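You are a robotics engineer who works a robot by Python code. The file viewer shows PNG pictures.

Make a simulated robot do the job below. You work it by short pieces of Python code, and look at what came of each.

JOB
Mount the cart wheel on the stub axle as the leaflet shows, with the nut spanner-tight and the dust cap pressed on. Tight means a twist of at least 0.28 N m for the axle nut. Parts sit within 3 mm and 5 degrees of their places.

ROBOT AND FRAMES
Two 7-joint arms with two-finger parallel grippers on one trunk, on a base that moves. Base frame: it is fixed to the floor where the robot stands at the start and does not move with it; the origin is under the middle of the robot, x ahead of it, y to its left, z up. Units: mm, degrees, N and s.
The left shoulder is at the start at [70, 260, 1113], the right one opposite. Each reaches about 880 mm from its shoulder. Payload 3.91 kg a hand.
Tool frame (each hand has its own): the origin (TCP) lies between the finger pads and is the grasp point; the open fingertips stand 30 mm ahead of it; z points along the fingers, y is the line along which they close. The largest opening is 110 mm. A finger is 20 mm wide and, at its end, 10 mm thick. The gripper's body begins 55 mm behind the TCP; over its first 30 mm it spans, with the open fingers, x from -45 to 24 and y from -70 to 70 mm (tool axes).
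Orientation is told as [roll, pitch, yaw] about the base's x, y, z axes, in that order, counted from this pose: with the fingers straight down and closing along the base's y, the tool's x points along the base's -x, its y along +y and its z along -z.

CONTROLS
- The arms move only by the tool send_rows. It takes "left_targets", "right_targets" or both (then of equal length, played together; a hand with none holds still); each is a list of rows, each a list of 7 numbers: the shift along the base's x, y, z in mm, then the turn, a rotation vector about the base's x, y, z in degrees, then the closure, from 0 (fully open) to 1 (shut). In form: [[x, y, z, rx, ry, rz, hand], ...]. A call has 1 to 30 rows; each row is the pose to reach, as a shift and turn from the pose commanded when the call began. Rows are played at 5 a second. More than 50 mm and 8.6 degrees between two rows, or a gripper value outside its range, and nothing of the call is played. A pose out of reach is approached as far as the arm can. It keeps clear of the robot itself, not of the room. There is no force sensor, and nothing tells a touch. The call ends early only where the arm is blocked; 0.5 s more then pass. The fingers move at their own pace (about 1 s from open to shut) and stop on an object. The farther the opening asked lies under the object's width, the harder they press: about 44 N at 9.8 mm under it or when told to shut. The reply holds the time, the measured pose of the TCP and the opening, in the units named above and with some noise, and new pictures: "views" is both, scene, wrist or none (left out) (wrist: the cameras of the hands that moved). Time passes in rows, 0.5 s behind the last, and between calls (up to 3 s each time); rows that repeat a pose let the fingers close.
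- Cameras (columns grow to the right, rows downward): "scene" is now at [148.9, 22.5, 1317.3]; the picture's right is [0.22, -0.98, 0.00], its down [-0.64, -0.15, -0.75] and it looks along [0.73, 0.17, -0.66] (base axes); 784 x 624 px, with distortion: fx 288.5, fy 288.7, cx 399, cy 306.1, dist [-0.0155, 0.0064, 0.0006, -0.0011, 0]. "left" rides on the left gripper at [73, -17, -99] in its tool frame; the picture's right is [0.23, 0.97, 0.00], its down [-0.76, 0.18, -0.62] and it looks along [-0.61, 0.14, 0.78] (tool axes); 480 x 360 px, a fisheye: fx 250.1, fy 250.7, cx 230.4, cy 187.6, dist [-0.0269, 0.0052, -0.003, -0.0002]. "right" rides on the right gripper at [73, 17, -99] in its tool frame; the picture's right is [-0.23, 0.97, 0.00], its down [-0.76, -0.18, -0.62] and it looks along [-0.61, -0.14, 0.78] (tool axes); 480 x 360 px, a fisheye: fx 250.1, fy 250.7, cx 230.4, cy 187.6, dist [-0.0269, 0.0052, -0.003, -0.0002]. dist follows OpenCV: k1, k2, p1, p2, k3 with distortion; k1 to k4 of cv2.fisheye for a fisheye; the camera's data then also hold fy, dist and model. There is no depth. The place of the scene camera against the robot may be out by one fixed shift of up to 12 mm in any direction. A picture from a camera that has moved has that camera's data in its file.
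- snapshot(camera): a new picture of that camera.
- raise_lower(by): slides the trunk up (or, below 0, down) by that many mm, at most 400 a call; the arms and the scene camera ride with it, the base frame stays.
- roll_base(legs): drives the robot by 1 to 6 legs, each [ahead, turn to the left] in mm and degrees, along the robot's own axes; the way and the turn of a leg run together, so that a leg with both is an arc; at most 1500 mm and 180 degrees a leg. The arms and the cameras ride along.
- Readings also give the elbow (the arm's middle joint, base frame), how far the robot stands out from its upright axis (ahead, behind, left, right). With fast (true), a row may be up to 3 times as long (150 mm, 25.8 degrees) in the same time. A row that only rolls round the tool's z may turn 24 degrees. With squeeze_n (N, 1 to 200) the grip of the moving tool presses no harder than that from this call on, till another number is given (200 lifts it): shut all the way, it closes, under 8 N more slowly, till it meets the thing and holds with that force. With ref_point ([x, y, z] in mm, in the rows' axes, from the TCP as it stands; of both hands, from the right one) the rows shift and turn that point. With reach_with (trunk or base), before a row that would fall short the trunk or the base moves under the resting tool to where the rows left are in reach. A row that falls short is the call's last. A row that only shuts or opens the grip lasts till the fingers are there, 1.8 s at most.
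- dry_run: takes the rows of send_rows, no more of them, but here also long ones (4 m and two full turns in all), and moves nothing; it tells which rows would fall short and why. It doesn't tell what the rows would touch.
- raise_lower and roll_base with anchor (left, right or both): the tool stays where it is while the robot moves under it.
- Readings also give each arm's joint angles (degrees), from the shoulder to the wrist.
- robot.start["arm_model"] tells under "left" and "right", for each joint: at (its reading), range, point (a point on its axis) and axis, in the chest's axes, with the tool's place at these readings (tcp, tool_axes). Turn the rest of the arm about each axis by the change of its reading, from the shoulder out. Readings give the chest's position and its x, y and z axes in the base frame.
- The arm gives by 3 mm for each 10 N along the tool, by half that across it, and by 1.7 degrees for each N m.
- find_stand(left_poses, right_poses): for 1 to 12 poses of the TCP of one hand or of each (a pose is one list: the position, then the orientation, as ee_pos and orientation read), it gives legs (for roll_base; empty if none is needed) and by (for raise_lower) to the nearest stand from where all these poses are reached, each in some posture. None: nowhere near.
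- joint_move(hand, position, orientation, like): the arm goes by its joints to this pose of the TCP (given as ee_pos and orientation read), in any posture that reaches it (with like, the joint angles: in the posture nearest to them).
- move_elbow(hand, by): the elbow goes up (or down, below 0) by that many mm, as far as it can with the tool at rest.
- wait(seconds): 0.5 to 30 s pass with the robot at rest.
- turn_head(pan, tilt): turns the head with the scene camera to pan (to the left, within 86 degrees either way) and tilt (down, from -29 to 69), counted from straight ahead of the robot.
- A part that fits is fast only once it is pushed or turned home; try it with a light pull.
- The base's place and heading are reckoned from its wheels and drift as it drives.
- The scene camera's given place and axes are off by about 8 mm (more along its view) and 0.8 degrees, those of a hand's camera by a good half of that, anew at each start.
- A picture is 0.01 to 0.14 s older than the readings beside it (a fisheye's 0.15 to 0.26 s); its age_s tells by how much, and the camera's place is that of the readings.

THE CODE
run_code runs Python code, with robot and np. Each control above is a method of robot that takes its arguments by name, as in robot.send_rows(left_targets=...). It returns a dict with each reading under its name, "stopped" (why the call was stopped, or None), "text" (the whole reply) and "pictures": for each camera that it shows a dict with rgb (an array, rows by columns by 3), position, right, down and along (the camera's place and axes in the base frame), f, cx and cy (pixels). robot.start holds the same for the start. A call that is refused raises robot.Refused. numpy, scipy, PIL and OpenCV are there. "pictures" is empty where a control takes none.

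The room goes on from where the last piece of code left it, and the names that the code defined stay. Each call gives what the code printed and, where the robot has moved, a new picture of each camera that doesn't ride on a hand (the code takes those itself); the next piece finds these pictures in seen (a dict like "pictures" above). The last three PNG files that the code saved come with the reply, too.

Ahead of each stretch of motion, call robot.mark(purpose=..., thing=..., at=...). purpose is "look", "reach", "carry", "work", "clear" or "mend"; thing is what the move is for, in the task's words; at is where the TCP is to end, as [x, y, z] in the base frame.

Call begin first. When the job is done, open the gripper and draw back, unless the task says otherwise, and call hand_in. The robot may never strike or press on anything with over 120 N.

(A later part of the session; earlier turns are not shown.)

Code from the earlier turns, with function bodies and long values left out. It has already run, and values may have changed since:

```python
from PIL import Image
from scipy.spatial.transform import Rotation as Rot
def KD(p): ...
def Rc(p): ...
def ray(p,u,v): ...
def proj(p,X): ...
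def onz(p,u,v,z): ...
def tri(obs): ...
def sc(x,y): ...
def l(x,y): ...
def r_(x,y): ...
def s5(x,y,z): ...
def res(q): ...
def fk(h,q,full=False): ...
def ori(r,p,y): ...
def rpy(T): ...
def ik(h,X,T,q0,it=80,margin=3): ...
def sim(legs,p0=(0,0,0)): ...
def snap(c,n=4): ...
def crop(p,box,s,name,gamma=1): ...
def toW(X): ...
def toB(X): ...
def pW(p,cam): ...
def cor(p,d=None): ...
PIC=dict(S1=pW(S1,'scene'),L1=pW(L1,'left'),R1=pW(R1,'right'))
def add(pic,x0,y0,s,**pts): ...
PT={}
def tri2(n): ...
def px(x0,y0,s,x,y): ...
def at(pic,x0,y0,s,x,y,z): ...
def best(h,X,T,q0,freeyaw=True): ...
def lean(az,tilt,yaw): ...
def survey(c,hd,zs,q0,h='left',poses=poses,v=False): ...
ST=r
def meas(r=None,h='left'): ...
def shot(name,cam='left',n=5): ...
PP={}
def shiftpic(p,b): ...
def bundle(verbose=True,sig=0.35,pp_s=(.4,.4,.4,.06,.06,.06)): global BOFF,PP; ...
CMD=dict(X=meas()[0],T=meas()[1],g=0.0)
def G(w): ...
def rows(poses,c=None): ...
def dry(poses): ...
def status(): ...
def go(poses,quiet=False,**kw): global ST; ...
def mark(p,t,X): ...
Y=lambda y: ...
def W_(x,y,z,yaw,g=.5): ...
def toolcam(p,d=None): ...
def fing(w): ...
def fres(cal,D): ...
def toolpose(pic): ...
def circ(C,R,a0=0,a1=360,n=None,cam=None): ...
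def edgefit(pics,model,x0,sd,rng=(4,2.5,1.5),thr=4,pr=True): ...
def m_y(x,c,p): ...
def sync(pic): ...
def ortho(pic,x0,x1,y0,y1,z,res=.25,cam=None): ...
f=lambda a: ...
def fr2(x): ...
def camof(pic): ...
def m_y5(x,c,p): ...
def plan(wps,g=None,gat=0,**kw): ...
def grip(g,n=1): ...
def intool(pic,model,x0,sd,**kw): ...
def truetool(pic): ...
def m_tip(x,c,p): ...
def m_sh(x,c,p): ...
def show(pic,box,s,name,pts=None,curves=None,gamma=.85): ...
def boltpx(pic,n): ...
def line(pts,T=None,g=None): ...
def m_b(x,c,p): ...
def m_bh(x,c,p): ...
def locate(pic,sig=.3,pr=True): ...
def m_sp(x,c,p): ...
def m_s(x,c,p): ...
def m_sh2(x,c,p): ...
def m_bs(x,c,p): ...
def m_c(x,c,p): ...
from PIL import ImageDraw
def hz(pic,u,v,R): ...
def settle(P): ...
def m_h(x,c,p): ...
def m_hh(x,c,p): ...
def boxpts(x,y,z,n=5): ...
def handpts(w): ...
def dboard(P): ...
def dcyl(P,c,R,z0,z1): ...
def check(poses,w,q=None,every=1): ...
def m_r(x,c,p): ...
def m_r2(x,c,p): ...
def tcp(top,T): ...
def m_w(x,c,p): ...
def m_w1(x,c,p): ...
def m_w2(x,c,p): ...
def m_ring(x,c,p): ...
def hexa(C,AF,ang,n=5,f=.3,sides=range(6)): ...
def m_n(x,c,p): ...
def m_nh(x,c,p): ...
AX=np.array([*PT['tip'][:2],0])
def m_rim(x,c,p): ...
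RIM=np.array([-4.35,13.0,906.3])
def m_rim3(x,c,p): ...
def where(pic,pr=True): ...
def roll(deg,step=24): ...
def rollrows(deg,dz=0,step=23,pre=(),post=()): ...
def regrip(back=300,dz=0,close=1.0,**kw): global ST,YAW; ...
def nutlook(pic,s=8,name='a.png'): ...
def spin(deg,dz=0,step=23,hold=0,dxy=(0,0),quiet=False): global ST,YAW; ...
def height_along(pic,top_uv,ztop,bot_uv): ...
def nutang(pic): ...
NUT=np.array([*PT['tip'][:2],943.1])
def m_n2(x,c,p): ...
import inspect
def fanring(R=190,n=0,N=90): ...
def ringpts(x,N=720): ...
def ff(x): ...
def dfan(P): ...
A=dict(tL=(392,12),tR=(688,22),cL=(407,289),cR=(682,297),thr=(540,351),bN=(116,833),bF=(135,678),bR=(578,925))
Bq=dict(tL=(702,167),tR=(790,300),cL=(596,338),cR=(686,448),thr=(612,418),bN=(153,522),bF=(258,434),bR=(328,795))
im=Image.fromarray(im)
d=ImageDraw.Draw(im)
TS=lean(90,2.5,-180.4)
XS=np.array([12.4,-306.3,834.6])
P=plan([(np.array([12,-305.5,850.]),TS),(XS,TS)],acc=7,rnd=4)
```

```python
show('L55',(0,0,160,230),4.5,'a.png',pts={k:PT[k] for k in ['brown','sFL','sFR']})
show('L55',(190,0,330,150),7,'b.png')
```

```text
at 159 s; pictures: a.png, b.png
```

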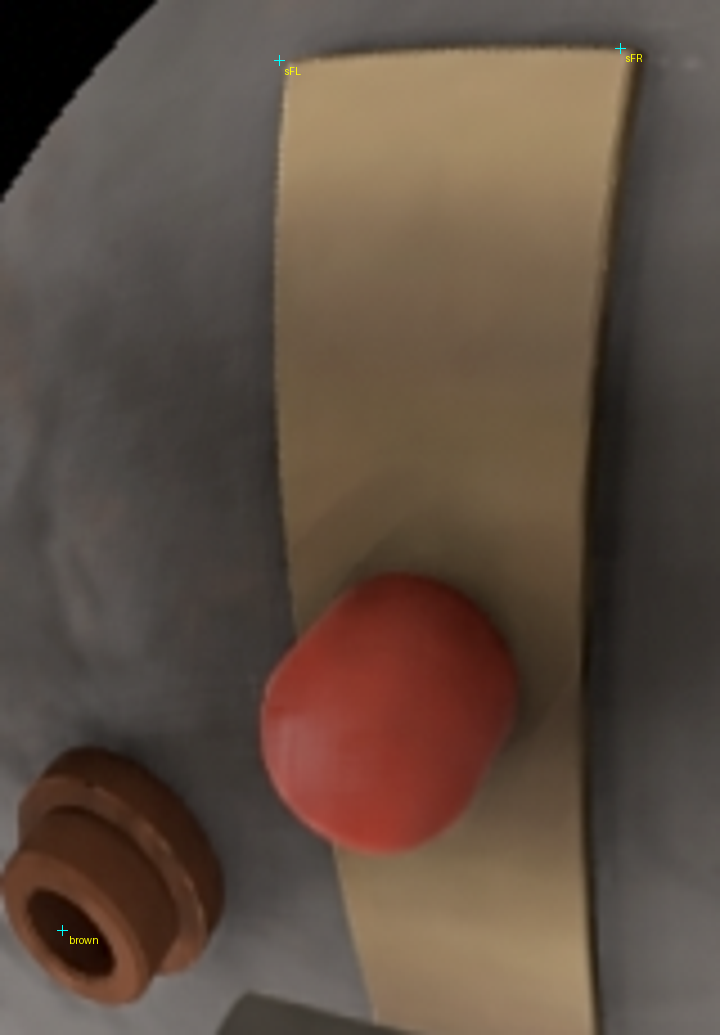

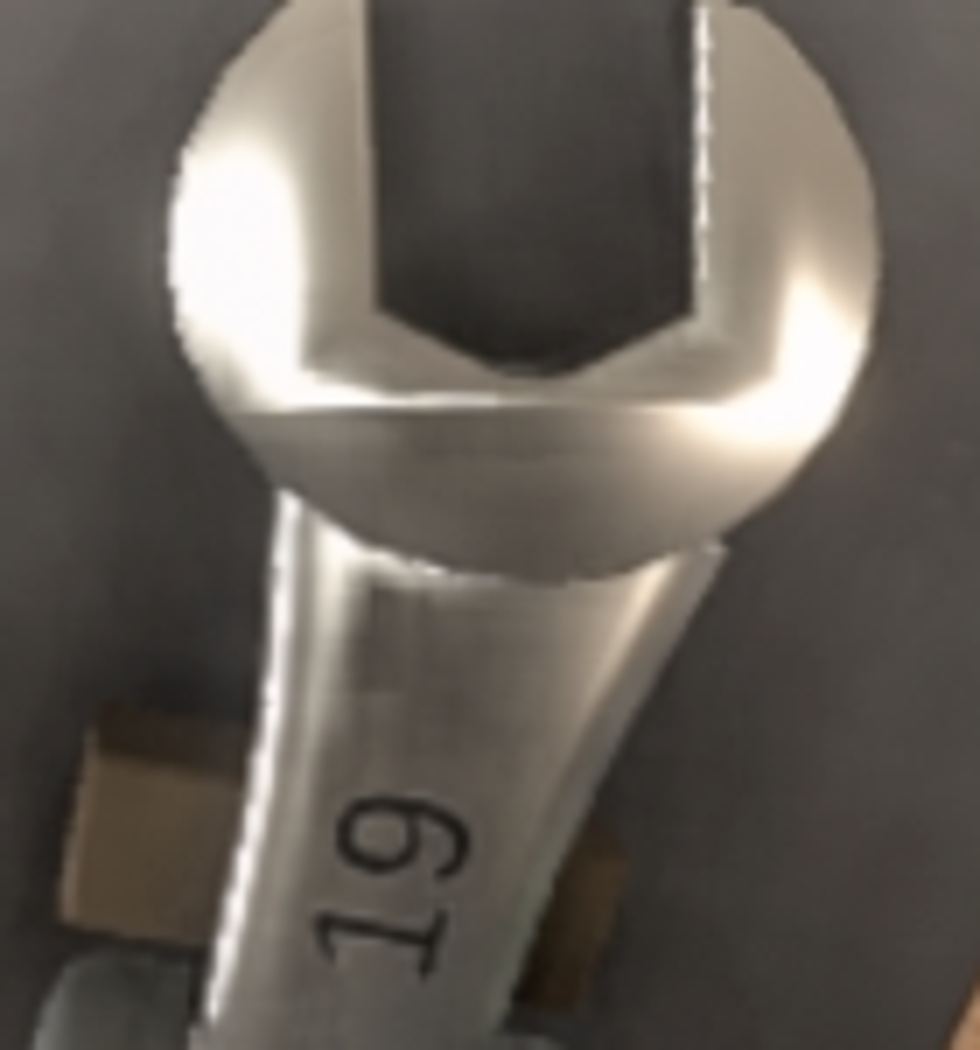

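```python
PT.update(bN=np.array([27.2,-286.0,812.5]))
add('L53',195,0,7.5,bN=(116,833))
add('L55',0,0,4.5,sFL=(288,62),sFR=(633,49),brown=(69,931));add('L55',190,0,7,bN=(60,919))
Xt,Tt=locate('L55')
def jawcurves(C,ang,w,R,off,z):
    a=np.radians(ang);d=np.array([np.cos(a),np.sin(a),0]);n=np.array([-d[1],d[0],0]);C=np.array([C[0],C[1],z])
    s=np.linspace(-4,11,9)[:,None];t=np.linspace(.15,.7,5)[:,None];k=w/2/np.sqrt(3)
    out=[C+n*w/2+s*d,C-n*w/2+s*d]+[C+sg*n*w/2*(1-t)-d*k*(1+.85*t) for sg in(1,-1)]
    out+=[circ(C-d*off,R,ang+50,ang+125,10),circ(C-d*off,R,ang-135,ang-50,10),circ(C-d*off,R,ang+150,ang+205,8)]
    return out
m_j=lambda x,c,p:jawcurves(x[:2],x[2],x[3],x[4],x[5],819.4)
for pic in ['L53','L55']:
    xj=edgefit([pic],m_j,[83.8,-304.6,15.3,19.6,21.5,3],[2,2,3,1,2,2],rng=(4,2.5,1.5))
show('L55',(190,0,330,150),7,'b.png',curves=m_j(xj,0,0))
JC=Tt.T@(np.array([xj[0],xj[1],819.4])-Xt);JD=Tt.T@np.array([np.cos(np.radians(xj[2])),np.sin(np.radians(xj[2])),0]);JN=Tt.T@np.array([0,0,1.])
print(np.round(JC,2).tolist(),np.round(JD,3).tolist(),np.round(JN,3).tolist())
SPP=np.vstack([boxpts((-100,60),(-317,-296),(813,819),8),boxpts((60,101),(-328,-283),(812.6,819.4),5),boxpts((-134,-100),(-322,-290),(810,820),4)]);SPP=(SPP-Xt)@Tt
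print(NUT,AX)
```

```text
L55 res [0.2, -0.3, -0.2, 0.1, 0.1, 0.0, -0.1, 0.1] tool [11.7, -306.7, 836.21] [2.72, -0.24, 179.31] -cmd [-0.7, -0.4, 1.61]
fit [83.17, -304.36, 15.79, 19.18, 21.47, 1.91] +- [0.12, 0.05, 0.48, 0.11, 0.05, 0.15] n 56 med 0.13
fit [83.01, -305.04, 15.56, 19.36, 21.63, 1.8] +- [0.09, 0.04, 0.4, 0.09, 0.05, 0.12] n 56 med 0.13
[71.35, -3.3, 16.37] [0.96, -0.279, -0.017] [-0.004, 0.048, -0.999]
[ -4.1  13.3 943.1] [-4.1 13.3  0. ]
at 159 s; pictures: b.png
```

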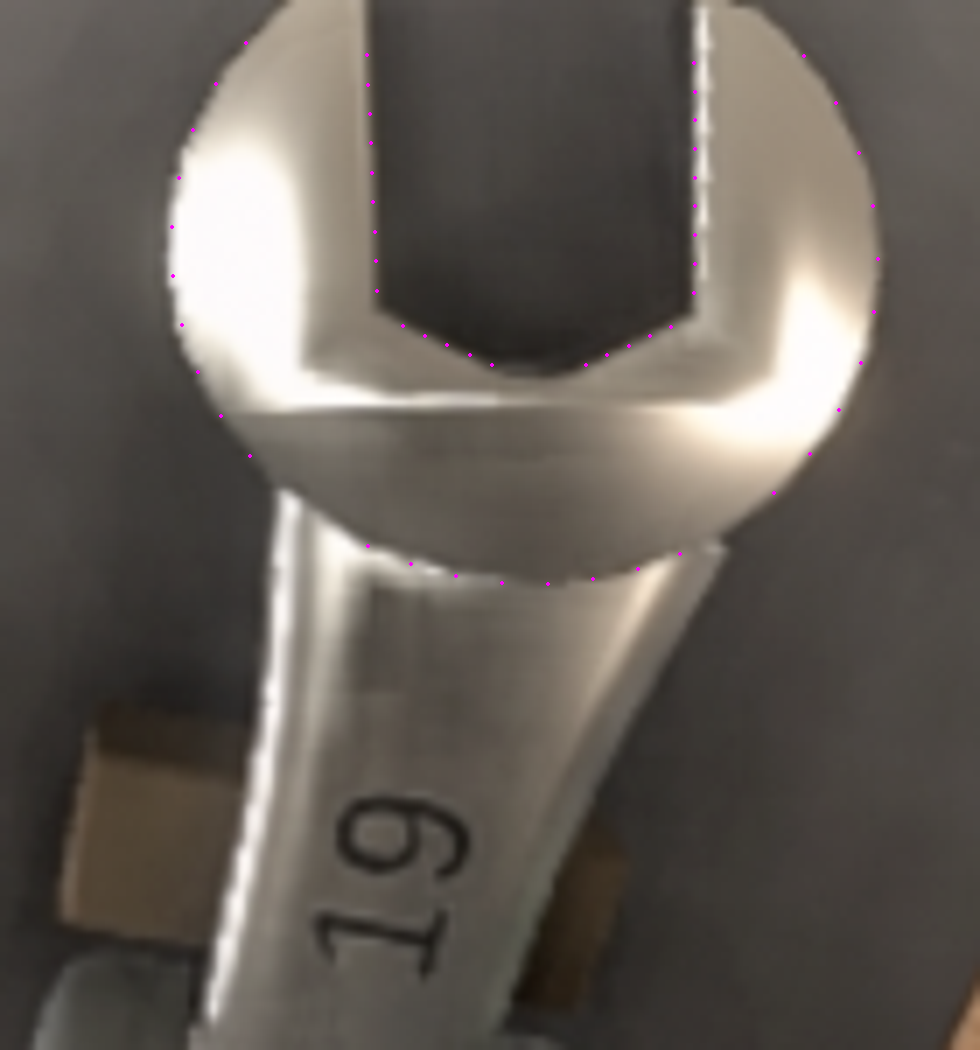

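```python
def sp_pose(ang,back=0,ztop=941.8,tilt=2.0,off=(0,0,0),C=None):
    T=Rot.from_euler('z',ang-15.56,degrees=True).as_matrix()@lean(90,tilt,-180.4);a=np.radians(ang)
    C=np.array([*(AX[:2] if C is None else C),ztop])-back*np.array([np.cos(a),np.sin(a),0])
    return C-T@JC-np.array(off),T
def spcheck(P):
    for i,(X,T,g) in enumerate(P):
        Q=SPP@T.T+X;print(i,np.round(X),'zmin %.0f board %d wheel %d cap %d axle %d fan %d'%(Q[:,2].min(),dboard(Q).min(),dcyl(Q,AX,106,872,910).min(),dcyl(Q,np.array([0,-218,0]),20,800,838).min(),dcyl(Q,AX,11,800,946).min(),dfan(Q).min()))
XH,TH=sp_pose(52.5,26,946)
Tm=Rot.from_euler('z',14,degrees=True).as_matrix()@TS
P=settle(plan([(np.array([12,-301,868.]),TS),(np.array([-30,-205,955.]),Tm),(XH+[-10,-24,6],TH),(XH,TH)],rnd=12,v=38,acc=10))
print(XH,len(P));spcheck(P);check(P,20,every=2);r=dry(P)
```

```text
[-75.7 -52.  962.5] 14
0 [  12. -305.  844.] zmin 817 board 38 wheel 200 cap 56 axle 290 fan 109
1 [  12. -301.  863.] zmin 836 board 47 wheel 193 cap 53 axle 286 fan 103
2 [   4. -283.  884.] zmin 857 board 62 wheel 170 cap 41 axle 265 fan 110
3 [  -7. -258.  907.] zmin 880 board 82 wheel 139 cap 47 axle 234 fan 127
4 [ -18. -232.  931.] zmin 904 board 102 wheel 108 cap 69 axle 203 fan 146
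5 [ -30. -206.  953.] zmin 926 board 123 wheel 78 cap 91 axle 171 fan 168
6 [ -44. -172.  958.] zmin 931 board 138 wheel 40 cap 99 axle 126 fan 199
7 [ -58. -139.  962.] zmin 935 board 154 wheel 28 cap 117 axle 81 fan 227
8 [ -73. -106.  965.] zmin 938 board 171 wheel 31 cap 145 axle 40 fan 250
9 [-84. -79. 968.] zmin 941 board 184 wheel 34 cap 169 axle 18 fan 269
10 [-79. -61. 965.] zmin 938 board 180 wheel 30 cap 176 axle 4 fan 279
11 [-76. -52. 962.] zmin 935 board 176 wheel 28 cap 179 axle 0 fan 284
12 [-76. -52. 962.] zmin 935 board 176 wheel 28 cap 179 axle 0 fan 284
13 [-76. -52. 962.] zmin 935 board 176 wheel 28 cap 179 axle 0 fan 284
0 [  12.3 -304.8  844.1] board 71 arm 156 wall 306 wheel 133 axle 213 table 12 fan 9 e0 [  80.  -14. -116.   57.  -63.    4.   -1.]
2 [   4.3 -283.5  883.9] board 96 arm 181 wall 315 wheel 121 axle 194 table 51 fan 28 e0 [  84.   -8. -111.   70.  -67.    0.    7.]
4 [ -18.2 -231.9  930.6] board 140 arm 223 wall 340 wheel 96 axle 150 table 98 fan 79 e0 [  87.    1. -105.   91.  -73.   -4.   24.]
6 [ -44.1 -172.4  958.4] board 182 arm 256 wall 373 wheel 64 axle 113 table 126 fan 139 e0 [  89.    9. -101.  109.  -78.   -6.   44.]
8 [ -72.9 -105.5  965.4] board 223 arm 252 wall 414 wheel 28 axle 92 table 133 fan 204 e0 [  89.   17. -101.  125.  -80.   -9.   64.]
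10 [-79.3 -60.7 964.6] board 233 arm 252 wall 427 wheel 23 axle 70 table 132 fan 246 e0 [  89.   23. -102.  132.  -81.  -11.   70.]
12 [-75.7 -52.  962.5] board 229 arm 253 wall 424 wheel 21 axle 62 table 130 fan 253 e0 [  89.   25. -102.  132.  -81.  -11.   69.]
13 [-75.7 -52.  962.5] board 229 arm 253 wall 424 wheel 21 axle 62 table 130 fan 253 e0 [  89.   25. -102.  132.  -81.  -11.   69.]
every row is in reach
at 159 s; pictures: scene
```

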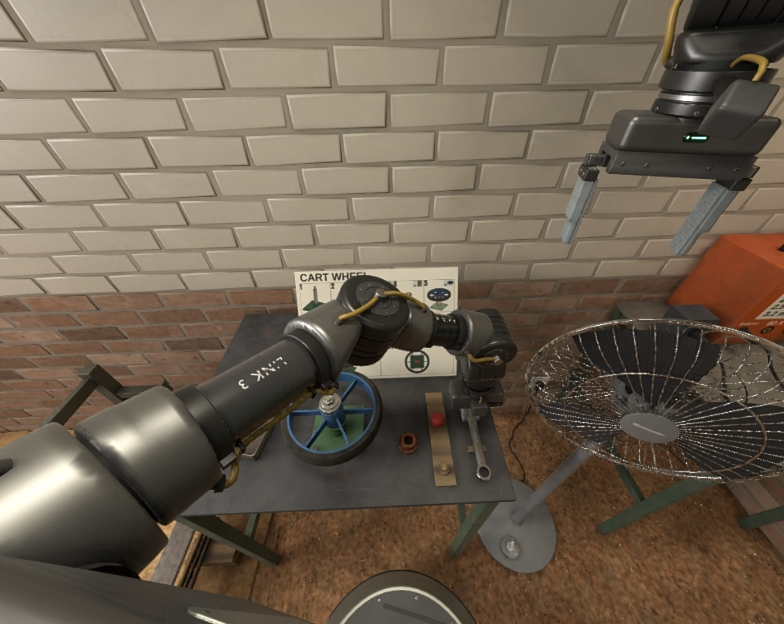

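```python
XH,TH=sp_pose(52.5,27,946.5)
P=settle(plan([(np.array([12,-301,868.]),TS),(np.array([-30,-205,957.]),Tm),(XH+[-10,-24,6],TH),(XH,TH)],rnd=12,v=38,acc=10))
mark('carry','spanner',sp_pose(52.5)[0])
go(P);shot('L56');where('L56');show('L56',(0,0,480,360),2.2,'a.png');show('L56',(190,0,330,150),7,'b.png')
shot('S56','scene',3);show('S56',(270,340,400,480),7,'c.png')
```

```text
t 161.5 stop None X [-78.4 -53.6 964. ] rpy [   2.3    0.  -143.6] | err [-2.11, -0.85, 1.04] [-0.25, -0.17, -0.19] w 20.0 q [95.8, 22.2, -111.9, 133.3, -71.0, -11.5, 69.9] el [  33.5  139.3 1303.5] chest [-479.5 -110.9 1281.2]
L56 tool [-78.02, -53.5, 962.95] [2.26, 0.01, -143.63] -cmd [-1.74, -0.71, -0.0]
at 162 s; pictures: scene, a.png, b.png, c.png
```

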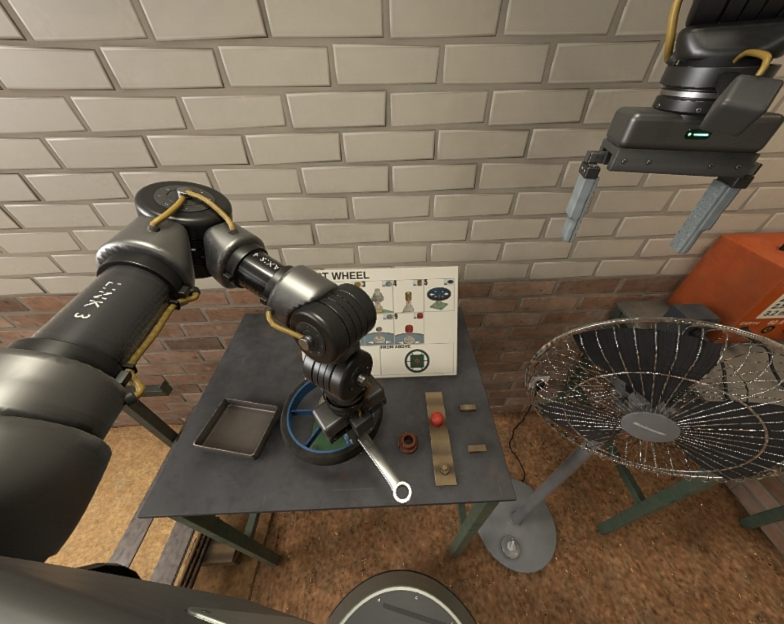

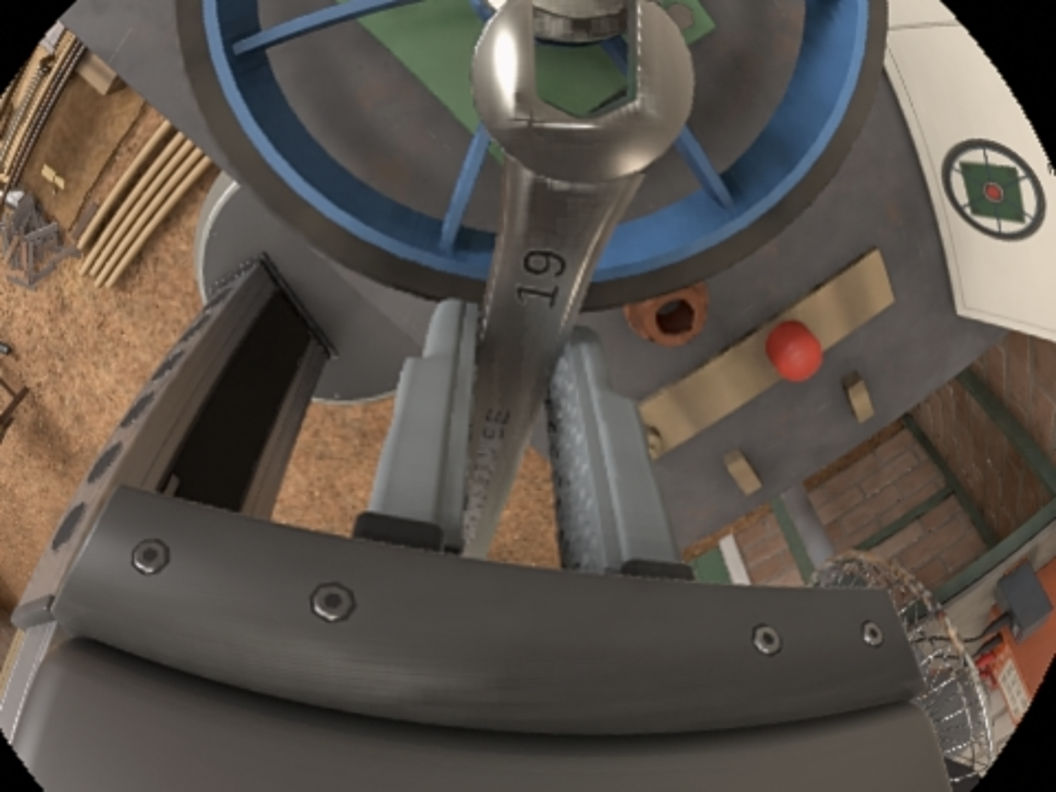

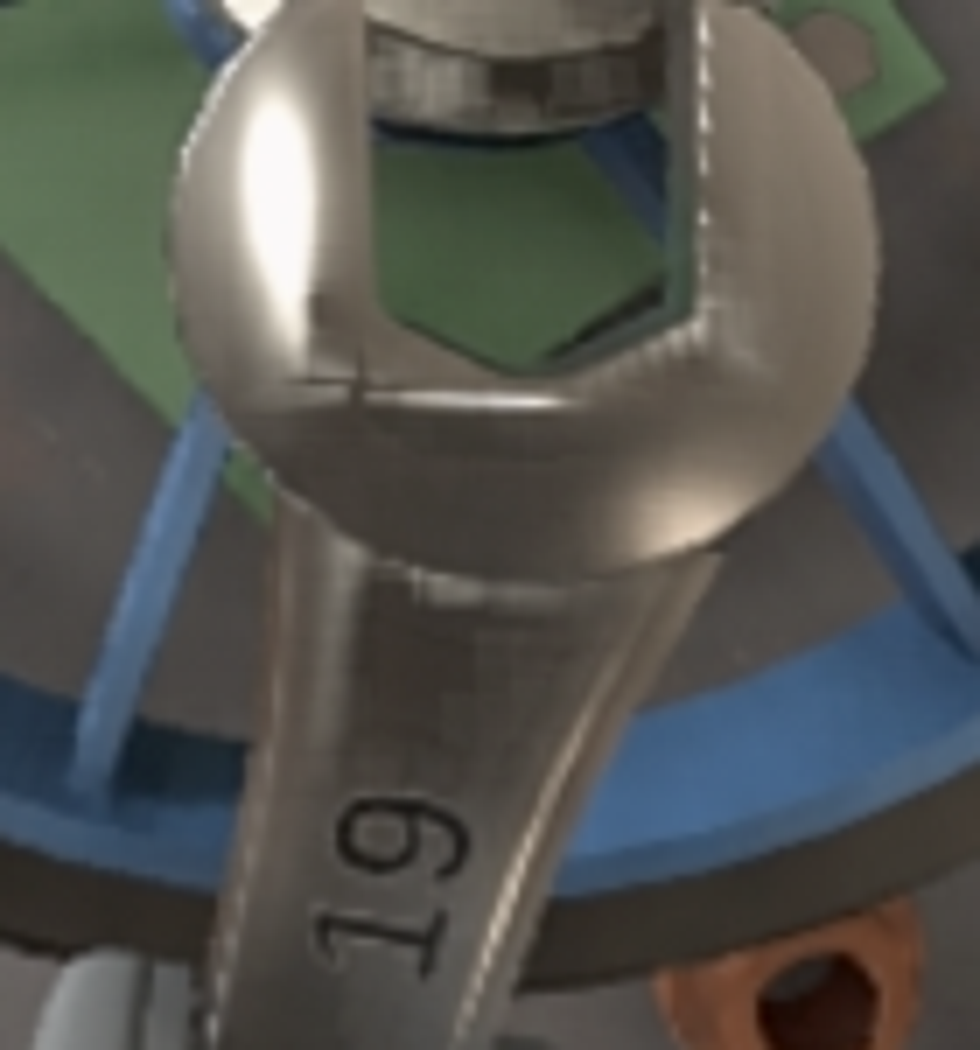

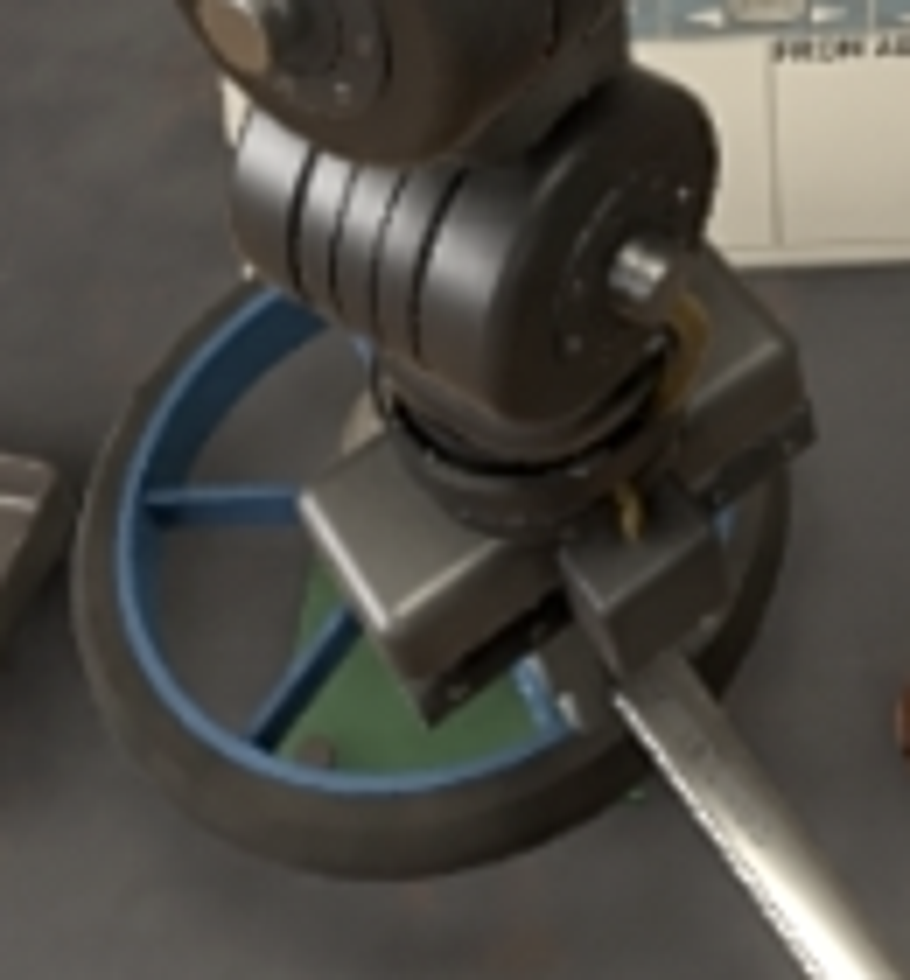

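```python
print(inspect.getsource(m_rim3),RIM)
def jawstate(pic):
    X,T=truetool(pic);C=X+T@JC;d=T@JD;a=np.degrees(np.arctan2(d[1],d[0]));n=np.array([-d[1],d[0]])/np.hypot(d[0],d[1]);e=AX[:2]-C[:2]
    print(pic,'jaw',np.round(C,2).tolist(),'slot %.2f axle ahead %.2f left %.2f'%(a,e@np.array([n[1],-n[0]]),e@n));return C,a
C,a=jawstate('L56')
ax=lambda z:np.array([AX[0],AX[1],z])
show('L56',(190,0,330,100),7,'b.png',curves=jawcurves(C,a,19.36,21.63,1.8,C[2])+[circ(ax(933),18),circ(ax(929),22.85)]+hexa(ax(943),19,22.5))
show('L56',(60,0,420,160),3,'a.png',curves=m_rim3(RIM,camof('L56'),'L56'))
```

```text
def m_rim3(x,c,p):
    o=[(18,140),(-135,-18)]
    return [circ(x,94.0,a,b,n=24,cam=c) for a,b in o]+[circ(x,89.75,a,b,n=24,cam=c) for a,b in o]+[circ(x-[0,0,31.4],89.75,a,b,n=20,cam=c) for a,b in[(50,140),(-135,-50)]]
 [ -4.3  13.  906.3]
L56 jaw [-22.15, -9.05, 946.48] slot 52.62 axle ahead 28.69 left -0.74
at 162 s; pictures: b.png, a.png
```

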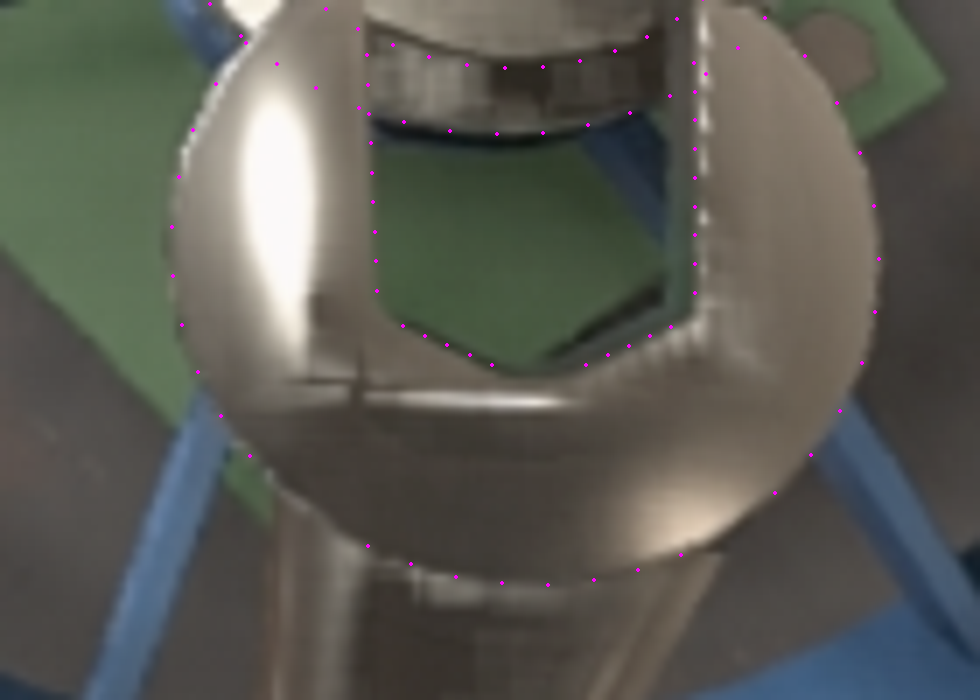

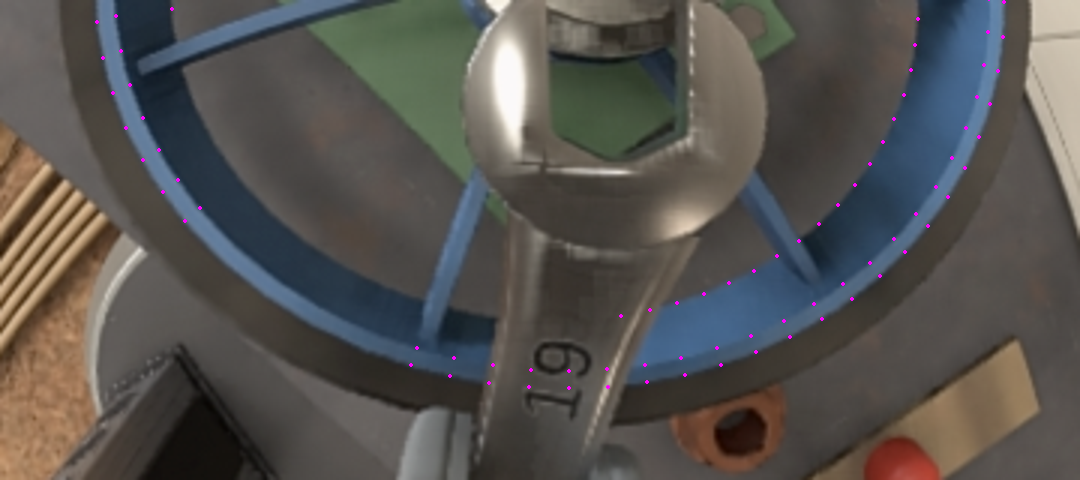

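```python
OFF=np.array([-1.74,-0.71,0.3])
sp=lambda ang,back=0,z=942.0:(*sp_pose(ang,back,z,off=OFF),1.0)
mark('carry','spanner onto the axle nut',sp(52.5)[0])
P=[sp(52.5,26,944.5),sp(52.5,23,942.5),sp(52.5,19.5),sp(52.5,16),sp(52.5,16)]
go(P);shot('L57');where('L57');C,a=jawstate('L57')
show('L57',(190,0,330,100),7,'b.png');show('L57',(190,0,330,100),7,'c.png',curves=jawcurves(C,a,19.36,21.63,1.8,C[2])+[circ(ax(933),18),circ(ax(929),22.85)]+hexa(ax(943),19,22.5))
```

```text
t 162.7 stop None X [-69.6 -43.7 958. ] rpy [   2.3    0.1 -143.5] | err [-1.74, -0.39, -0.16] [-0.19, -0.25, -0.09] w 20.0 q [95.2, 24.6, -112.4, 132.4, -70.8, -12.0, 66.7] el [  33.7  158.5 1304.8] chest [-479.8 -108.7 1280.6]
L57 tool [-66.04, -41.8, 959.48] [2.32, 0.06, -143.5] -cmd [1.8, 1.55, 1.33]
L57 jaw [-10.24, 2.77, 943.06] slot 52.75 axle ahead 12.08 left 1.53
at 163 s; pictures: scene, b.png, c.png
```

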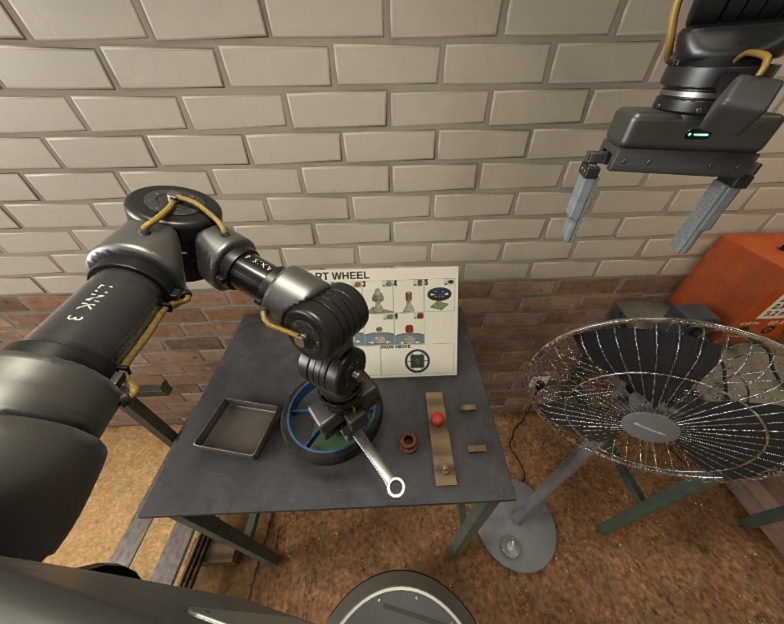

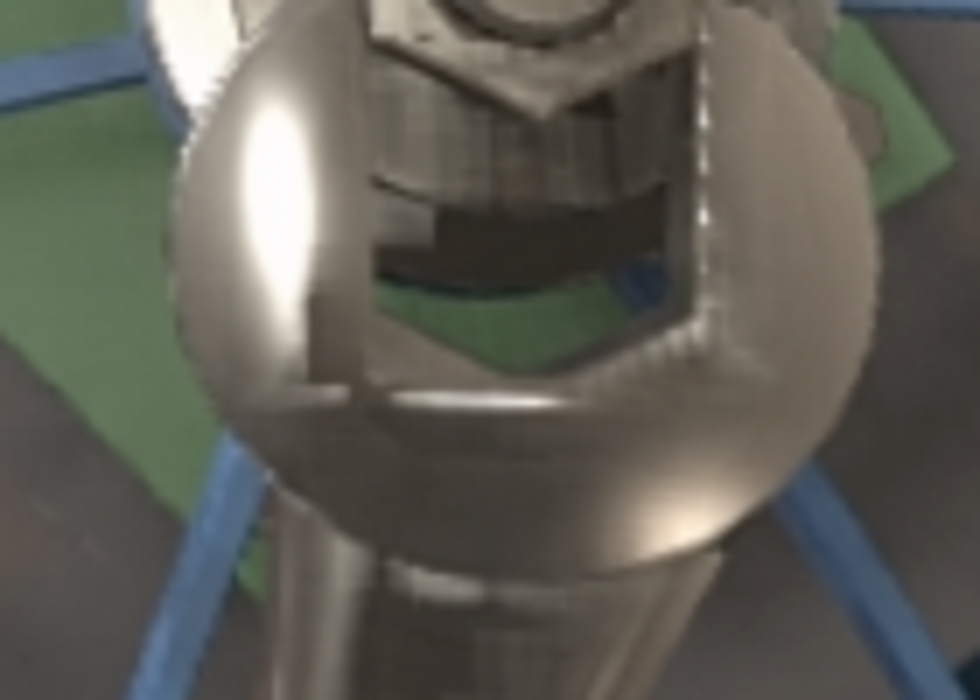

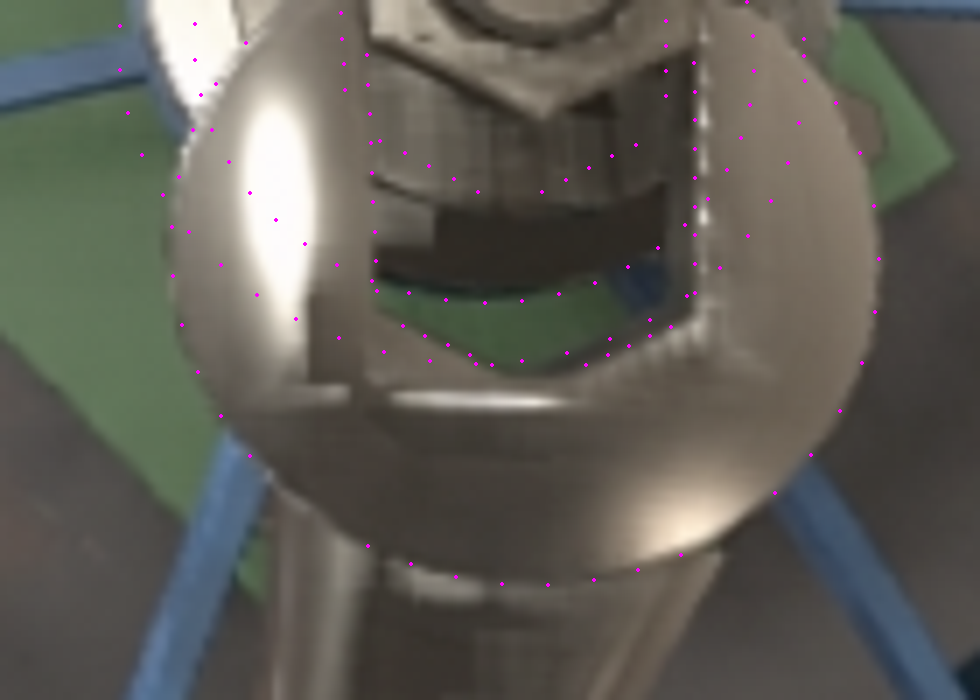

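```python
OFF=OFF+0.2*np.array([-np.sin(np.radians(52.5)),np.cos(np.radians(52.5)),0])
P=[sp(52.5,12),sp(52.5,7),sp(52.5,3),sp(52.5,1.0),sp(52.5,1.0)]
go(P);shot('L58')
def where2(pic,C0=None):
    """rim fit started from the commanded pose"""
    PP.pop(pic,None);X,T=truetool(pic);d0=X-(CMD['X']+OFF)
    best=None
    for s0 in [d0,np.zeros(3),d0/2]:
        x=edgefit([pic],m_rim3,RIM+s0,[4,4,4],rng=(2.5,1.5,1.2),pr=False)
        print('  try',np.round(X+RIM-x-CMD['X'],2).tolist())
        if best is None:best=x
    d=RIM-best;PP[pic]=np.r_[Rc(PIC[pic]).T@d,0,0,0];return jawstate(pic)
C,a=where2('L58')
show('L58',(190,0,330,100),7,'b.png');show('L58',(190,0,330,100),7,'c.png',curves=jawcurves(C,a,19.36,21.63,1.8,C[2])+hexa(ax(943),19,22.5));show('L58',(0,0,480,360),2,'a.png')
```

```text
t 163.9 stop None X [-61.2 -33.1 957.3] rpy [   2.2   -0.1 -143.2] | err [-2.67, -1.49, -0.86] [-0.23, -0.03, 0.21] w 20.0 q [95.3, 27.3, -112.6, 131.7, -70.6, -11.6, 63.6] el [  30.3  173.1 1301.4] chest [-480.7 -111.1 1280.6]
  try [-2.01, -0.81, -0.05]
  try [-1.77, -0.67, 0.34]
  try [-1.49, -0.45, 0.76]
L58 jaw [-4.88, 12.27, 941.52] slot 52.84 axle ahead 1.27 left 0.04
at 164 s; pictures: scene, b.png, c.png, a.png
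```

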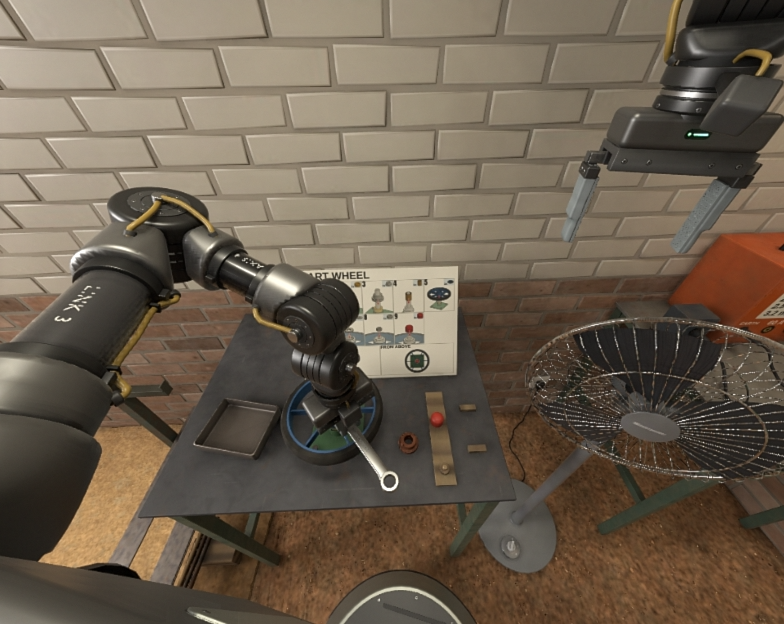

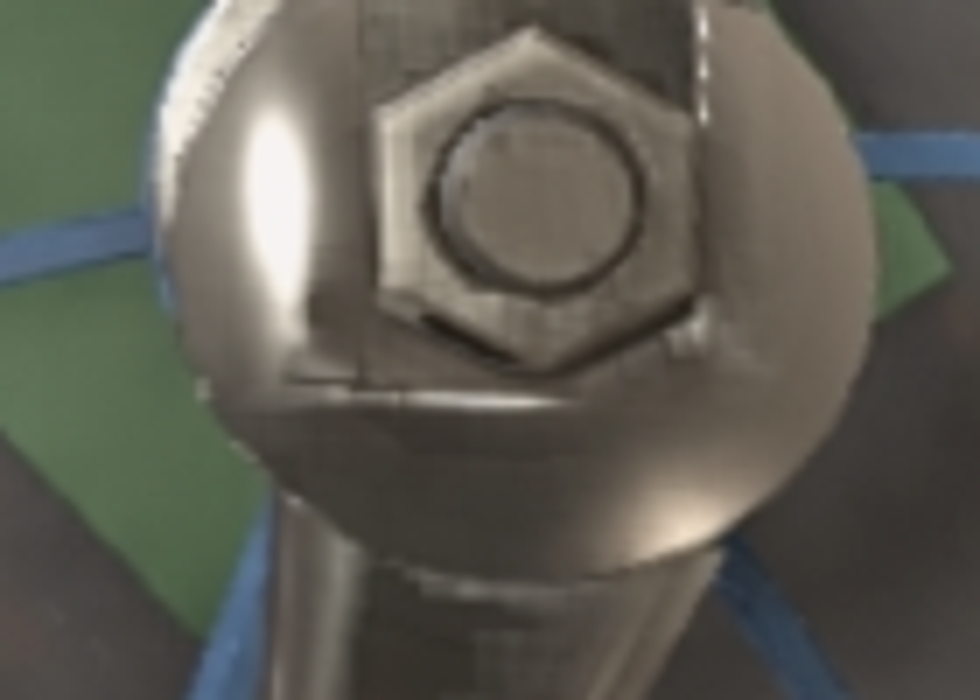

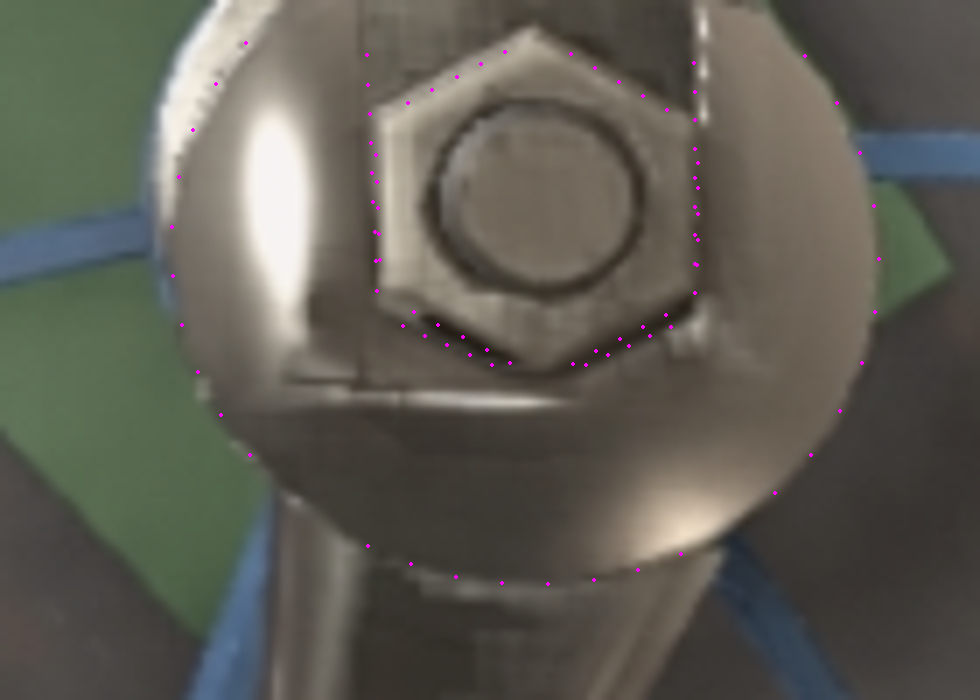

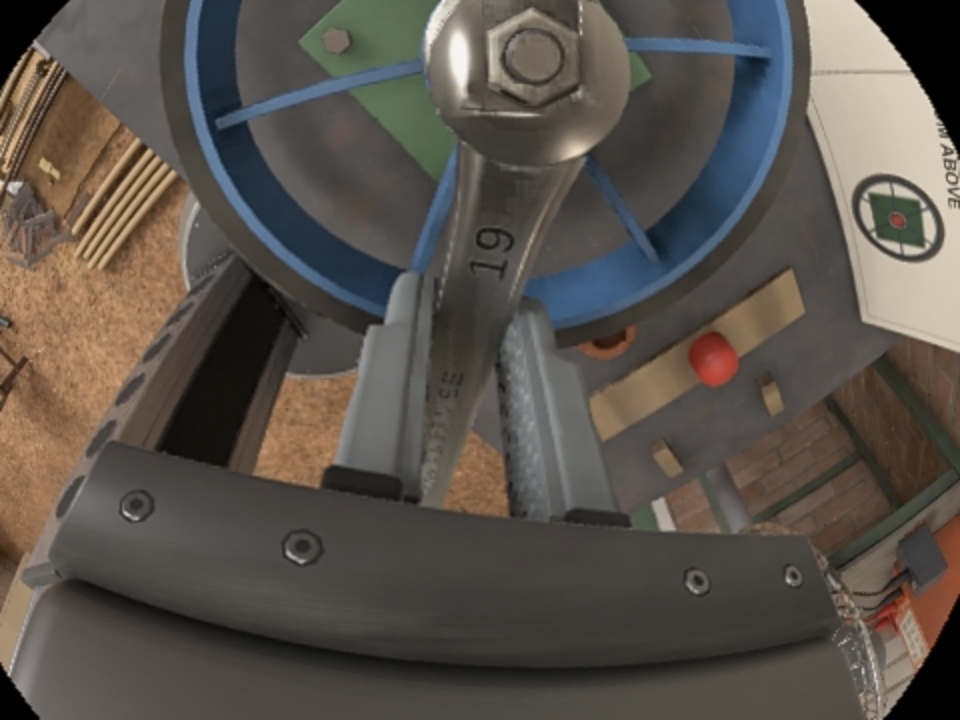

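```python
def m_nut(x,c,p): return hexa([x[0],x[1],x[3]],19,x[2],n=7,f=.33)+[circ([x[0],x[1],x[3]+1.5],6.0,n=24)]
LOG=[]
def turnstate(name,ang):
    shot(name);T=CMD['T'];C=T@JC;a=np.radians(ang);d=np.array([np.cos(a),np.sin(a),0]);n=np.array([-d[1],d[0],0])
    X,Tm=toolpose(name);dy=np.degrees(Rot.from_matrix(Tm@T.T).as_rotvec())[2]
    C0=C+d*1.0+[0,0,1.5];g=LOG[-1] if LOG else dict(lat=0,rel=0)
    x=intool(name,m_nut,[*(C0+n*g['lat'])[:2],ang-30+g['rel'],C0[2]],[1.5,1.5,3,.3],rng=(2.5,1.5,1.2),pr=False)
    lat=(x[:2]-C[:2])@n[:2];fw=(x[:2]-C[:2])@d[:2];rel=x[2]-(ang-30)
    e=X-CMD['X']-OFF;t=np.array([np.sin(a-np.radians(13)),-np.cos(a-np.radians(13)),0])
    r=dict(ang=ang,dy=dy,lat=lat,fw=fw,rel=rel,nut=ang+rel+dy,poslag=e@t,lag=dy+np.degrees(lat/71.4),w=ST['left_width']);LOG.append(r)
    print(name,{k:round(float(v),2) for k,v in r.items()})
    show('_'+name,(200,0,330,75),7,name+'.png',curves=m_nut(x,0,0));return r
turnstate('L59',52.5)
mark('work','tighten the axle nut with the spanner',sp(25,0.7)[0])
go([sp(50.5,.8),sp(48,.7),sp(46.5,.7),sp(46.5,.7)]);turnstate('L60',46.5)
```

```text
L59 {'ang': 52.5, 'dy': 0.05, 'lat': 0.04, 'fw': 1.83, 'rel': 0.04, 'nut': 52.58, 'poslag': -0.38, 'lag': 0.08, 'w': 20.0}
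t 165.1 stop None X [-65.9 -27.7 959.1] rpy [   2.1   -0.5 -149.1] | err [-3.14, -2.43, 0.94] [-0.35, 0.39, 0.31] w 20.0 q [95.5, 28.1, -113.5, 132.6, -69.6, -11.8, 57.6] el [  32.4  178.7 1304.4] chest [-480.2 -109.5 1283.1]
L60 {'ang': 46.5, 'dy': 0.31, 'lat': 0.46, 'fw': 1.85, 'rel': 0.4, 'nut': 47.21, 'poslag': 0.66, 'lag': 0.68, 'w': 20.0}
at 165 s; pictures: scene, L59.png, L60.png
```

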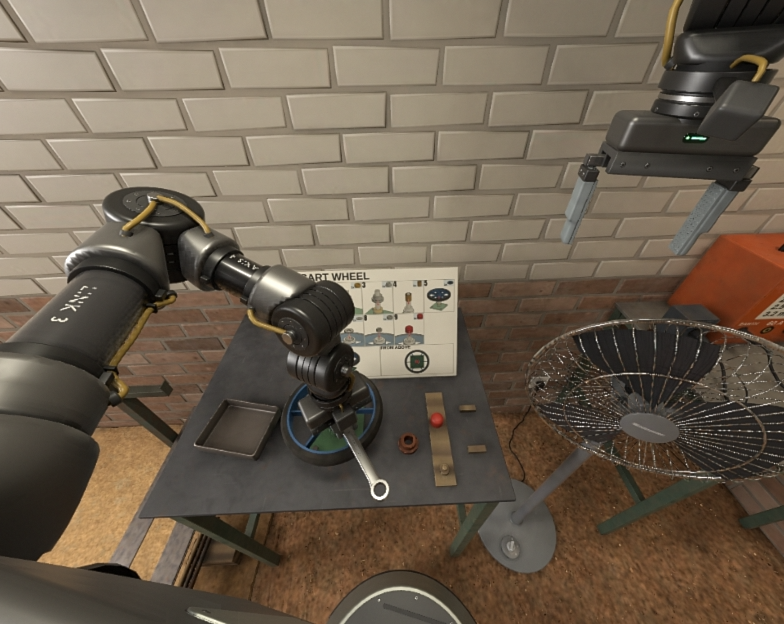

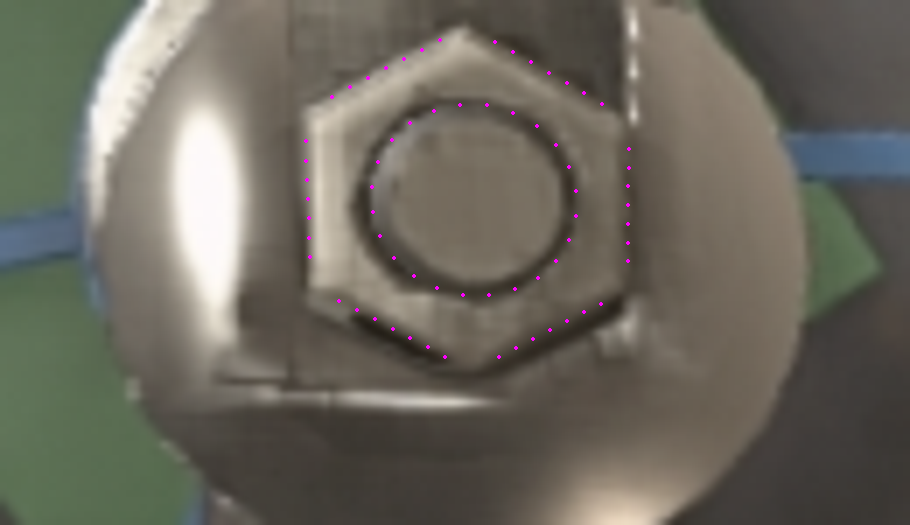

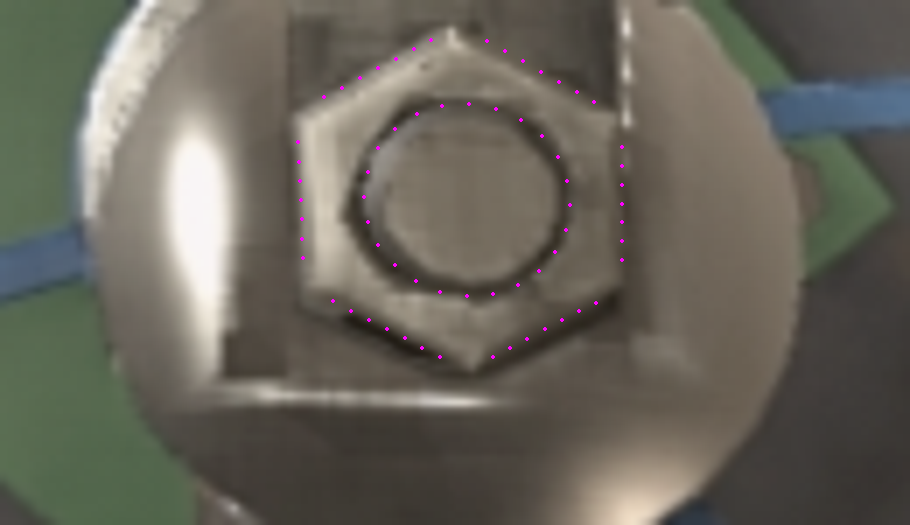

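```python
go([sp(44.5,.7),sp(42,.7),sp(40,.7),sp(40,.7)]);r=turnstate('L61',40)
```

```text
t 165.9 stop None X [-70.  -20.2 959.6] rpy [   2.    -0.5 -155.4] | err [-3.13, -2.11, 1.44] [-0.21, 0.47, 0.51] w 20.0 q [95.3, 29.2, -113.5, 133.7, -69.6, -11.8, 51.1] el [  28.   184.5 1303.3] chest [-479.8 -111.1 1283.4]
L61 {'ang': 40.0, 'dy': 0.5, 'lat': 0.23, 'fw': 1.64, 'rel': 1.9, 'nut': 42.39, 'poslag': 1.3, 'lag': 0.68, 'w': 20.0}
at 166 s; pictures: scene, L61.png
```

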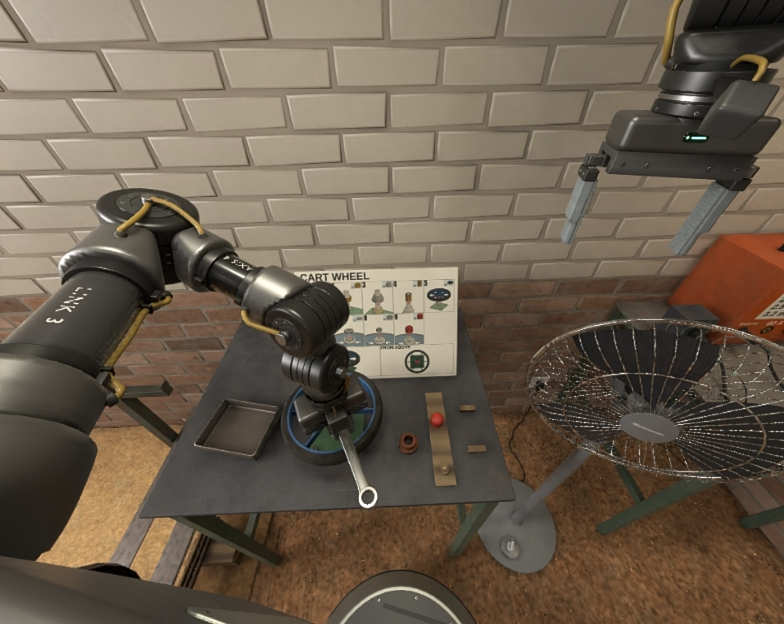

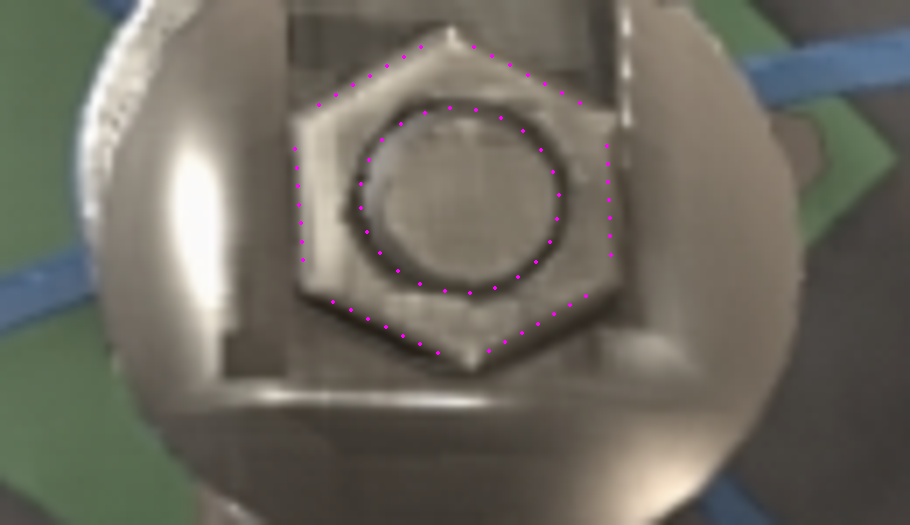

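```python
def m_nut(x,c,p):
    z=(CMD['T']@JC)[2]+1.5
    return hexa([x[0],x[1],z],19,x[2],n=7,f=.33)+[circ([x[0],x[1],z+1.5],6.25,n=24)]
go([sp(38,.7),sp(35,.7),sp(33,.7),sp(33,.7)]);r=turnstate('L62',33)
```

```text
t 166.8 stop None X [-72.5 -10.3 959. ] rpy [   2.    -0.4 -162.4] | err [-2.29, -0.25, 0.84] [-0.12, 0.4, 0.51] w 20.1 q [95.1, 30.3, -113.6, 135.0, -70.0, -12.5, 44.3] el [  26.1  190.6 1301.3] chest [-479.8 -111.  1283.4]
L62 {'ang': 33.0, 'dy': 0.51, 'lat': 0.95, 'fw': 1.85, 'rel': 4.05, 'nut': 37.56, 'poslag': 1.74, 'lag': 1.27, 'w': 20.1}
at 167 s; pictures: scene, L62.png
```

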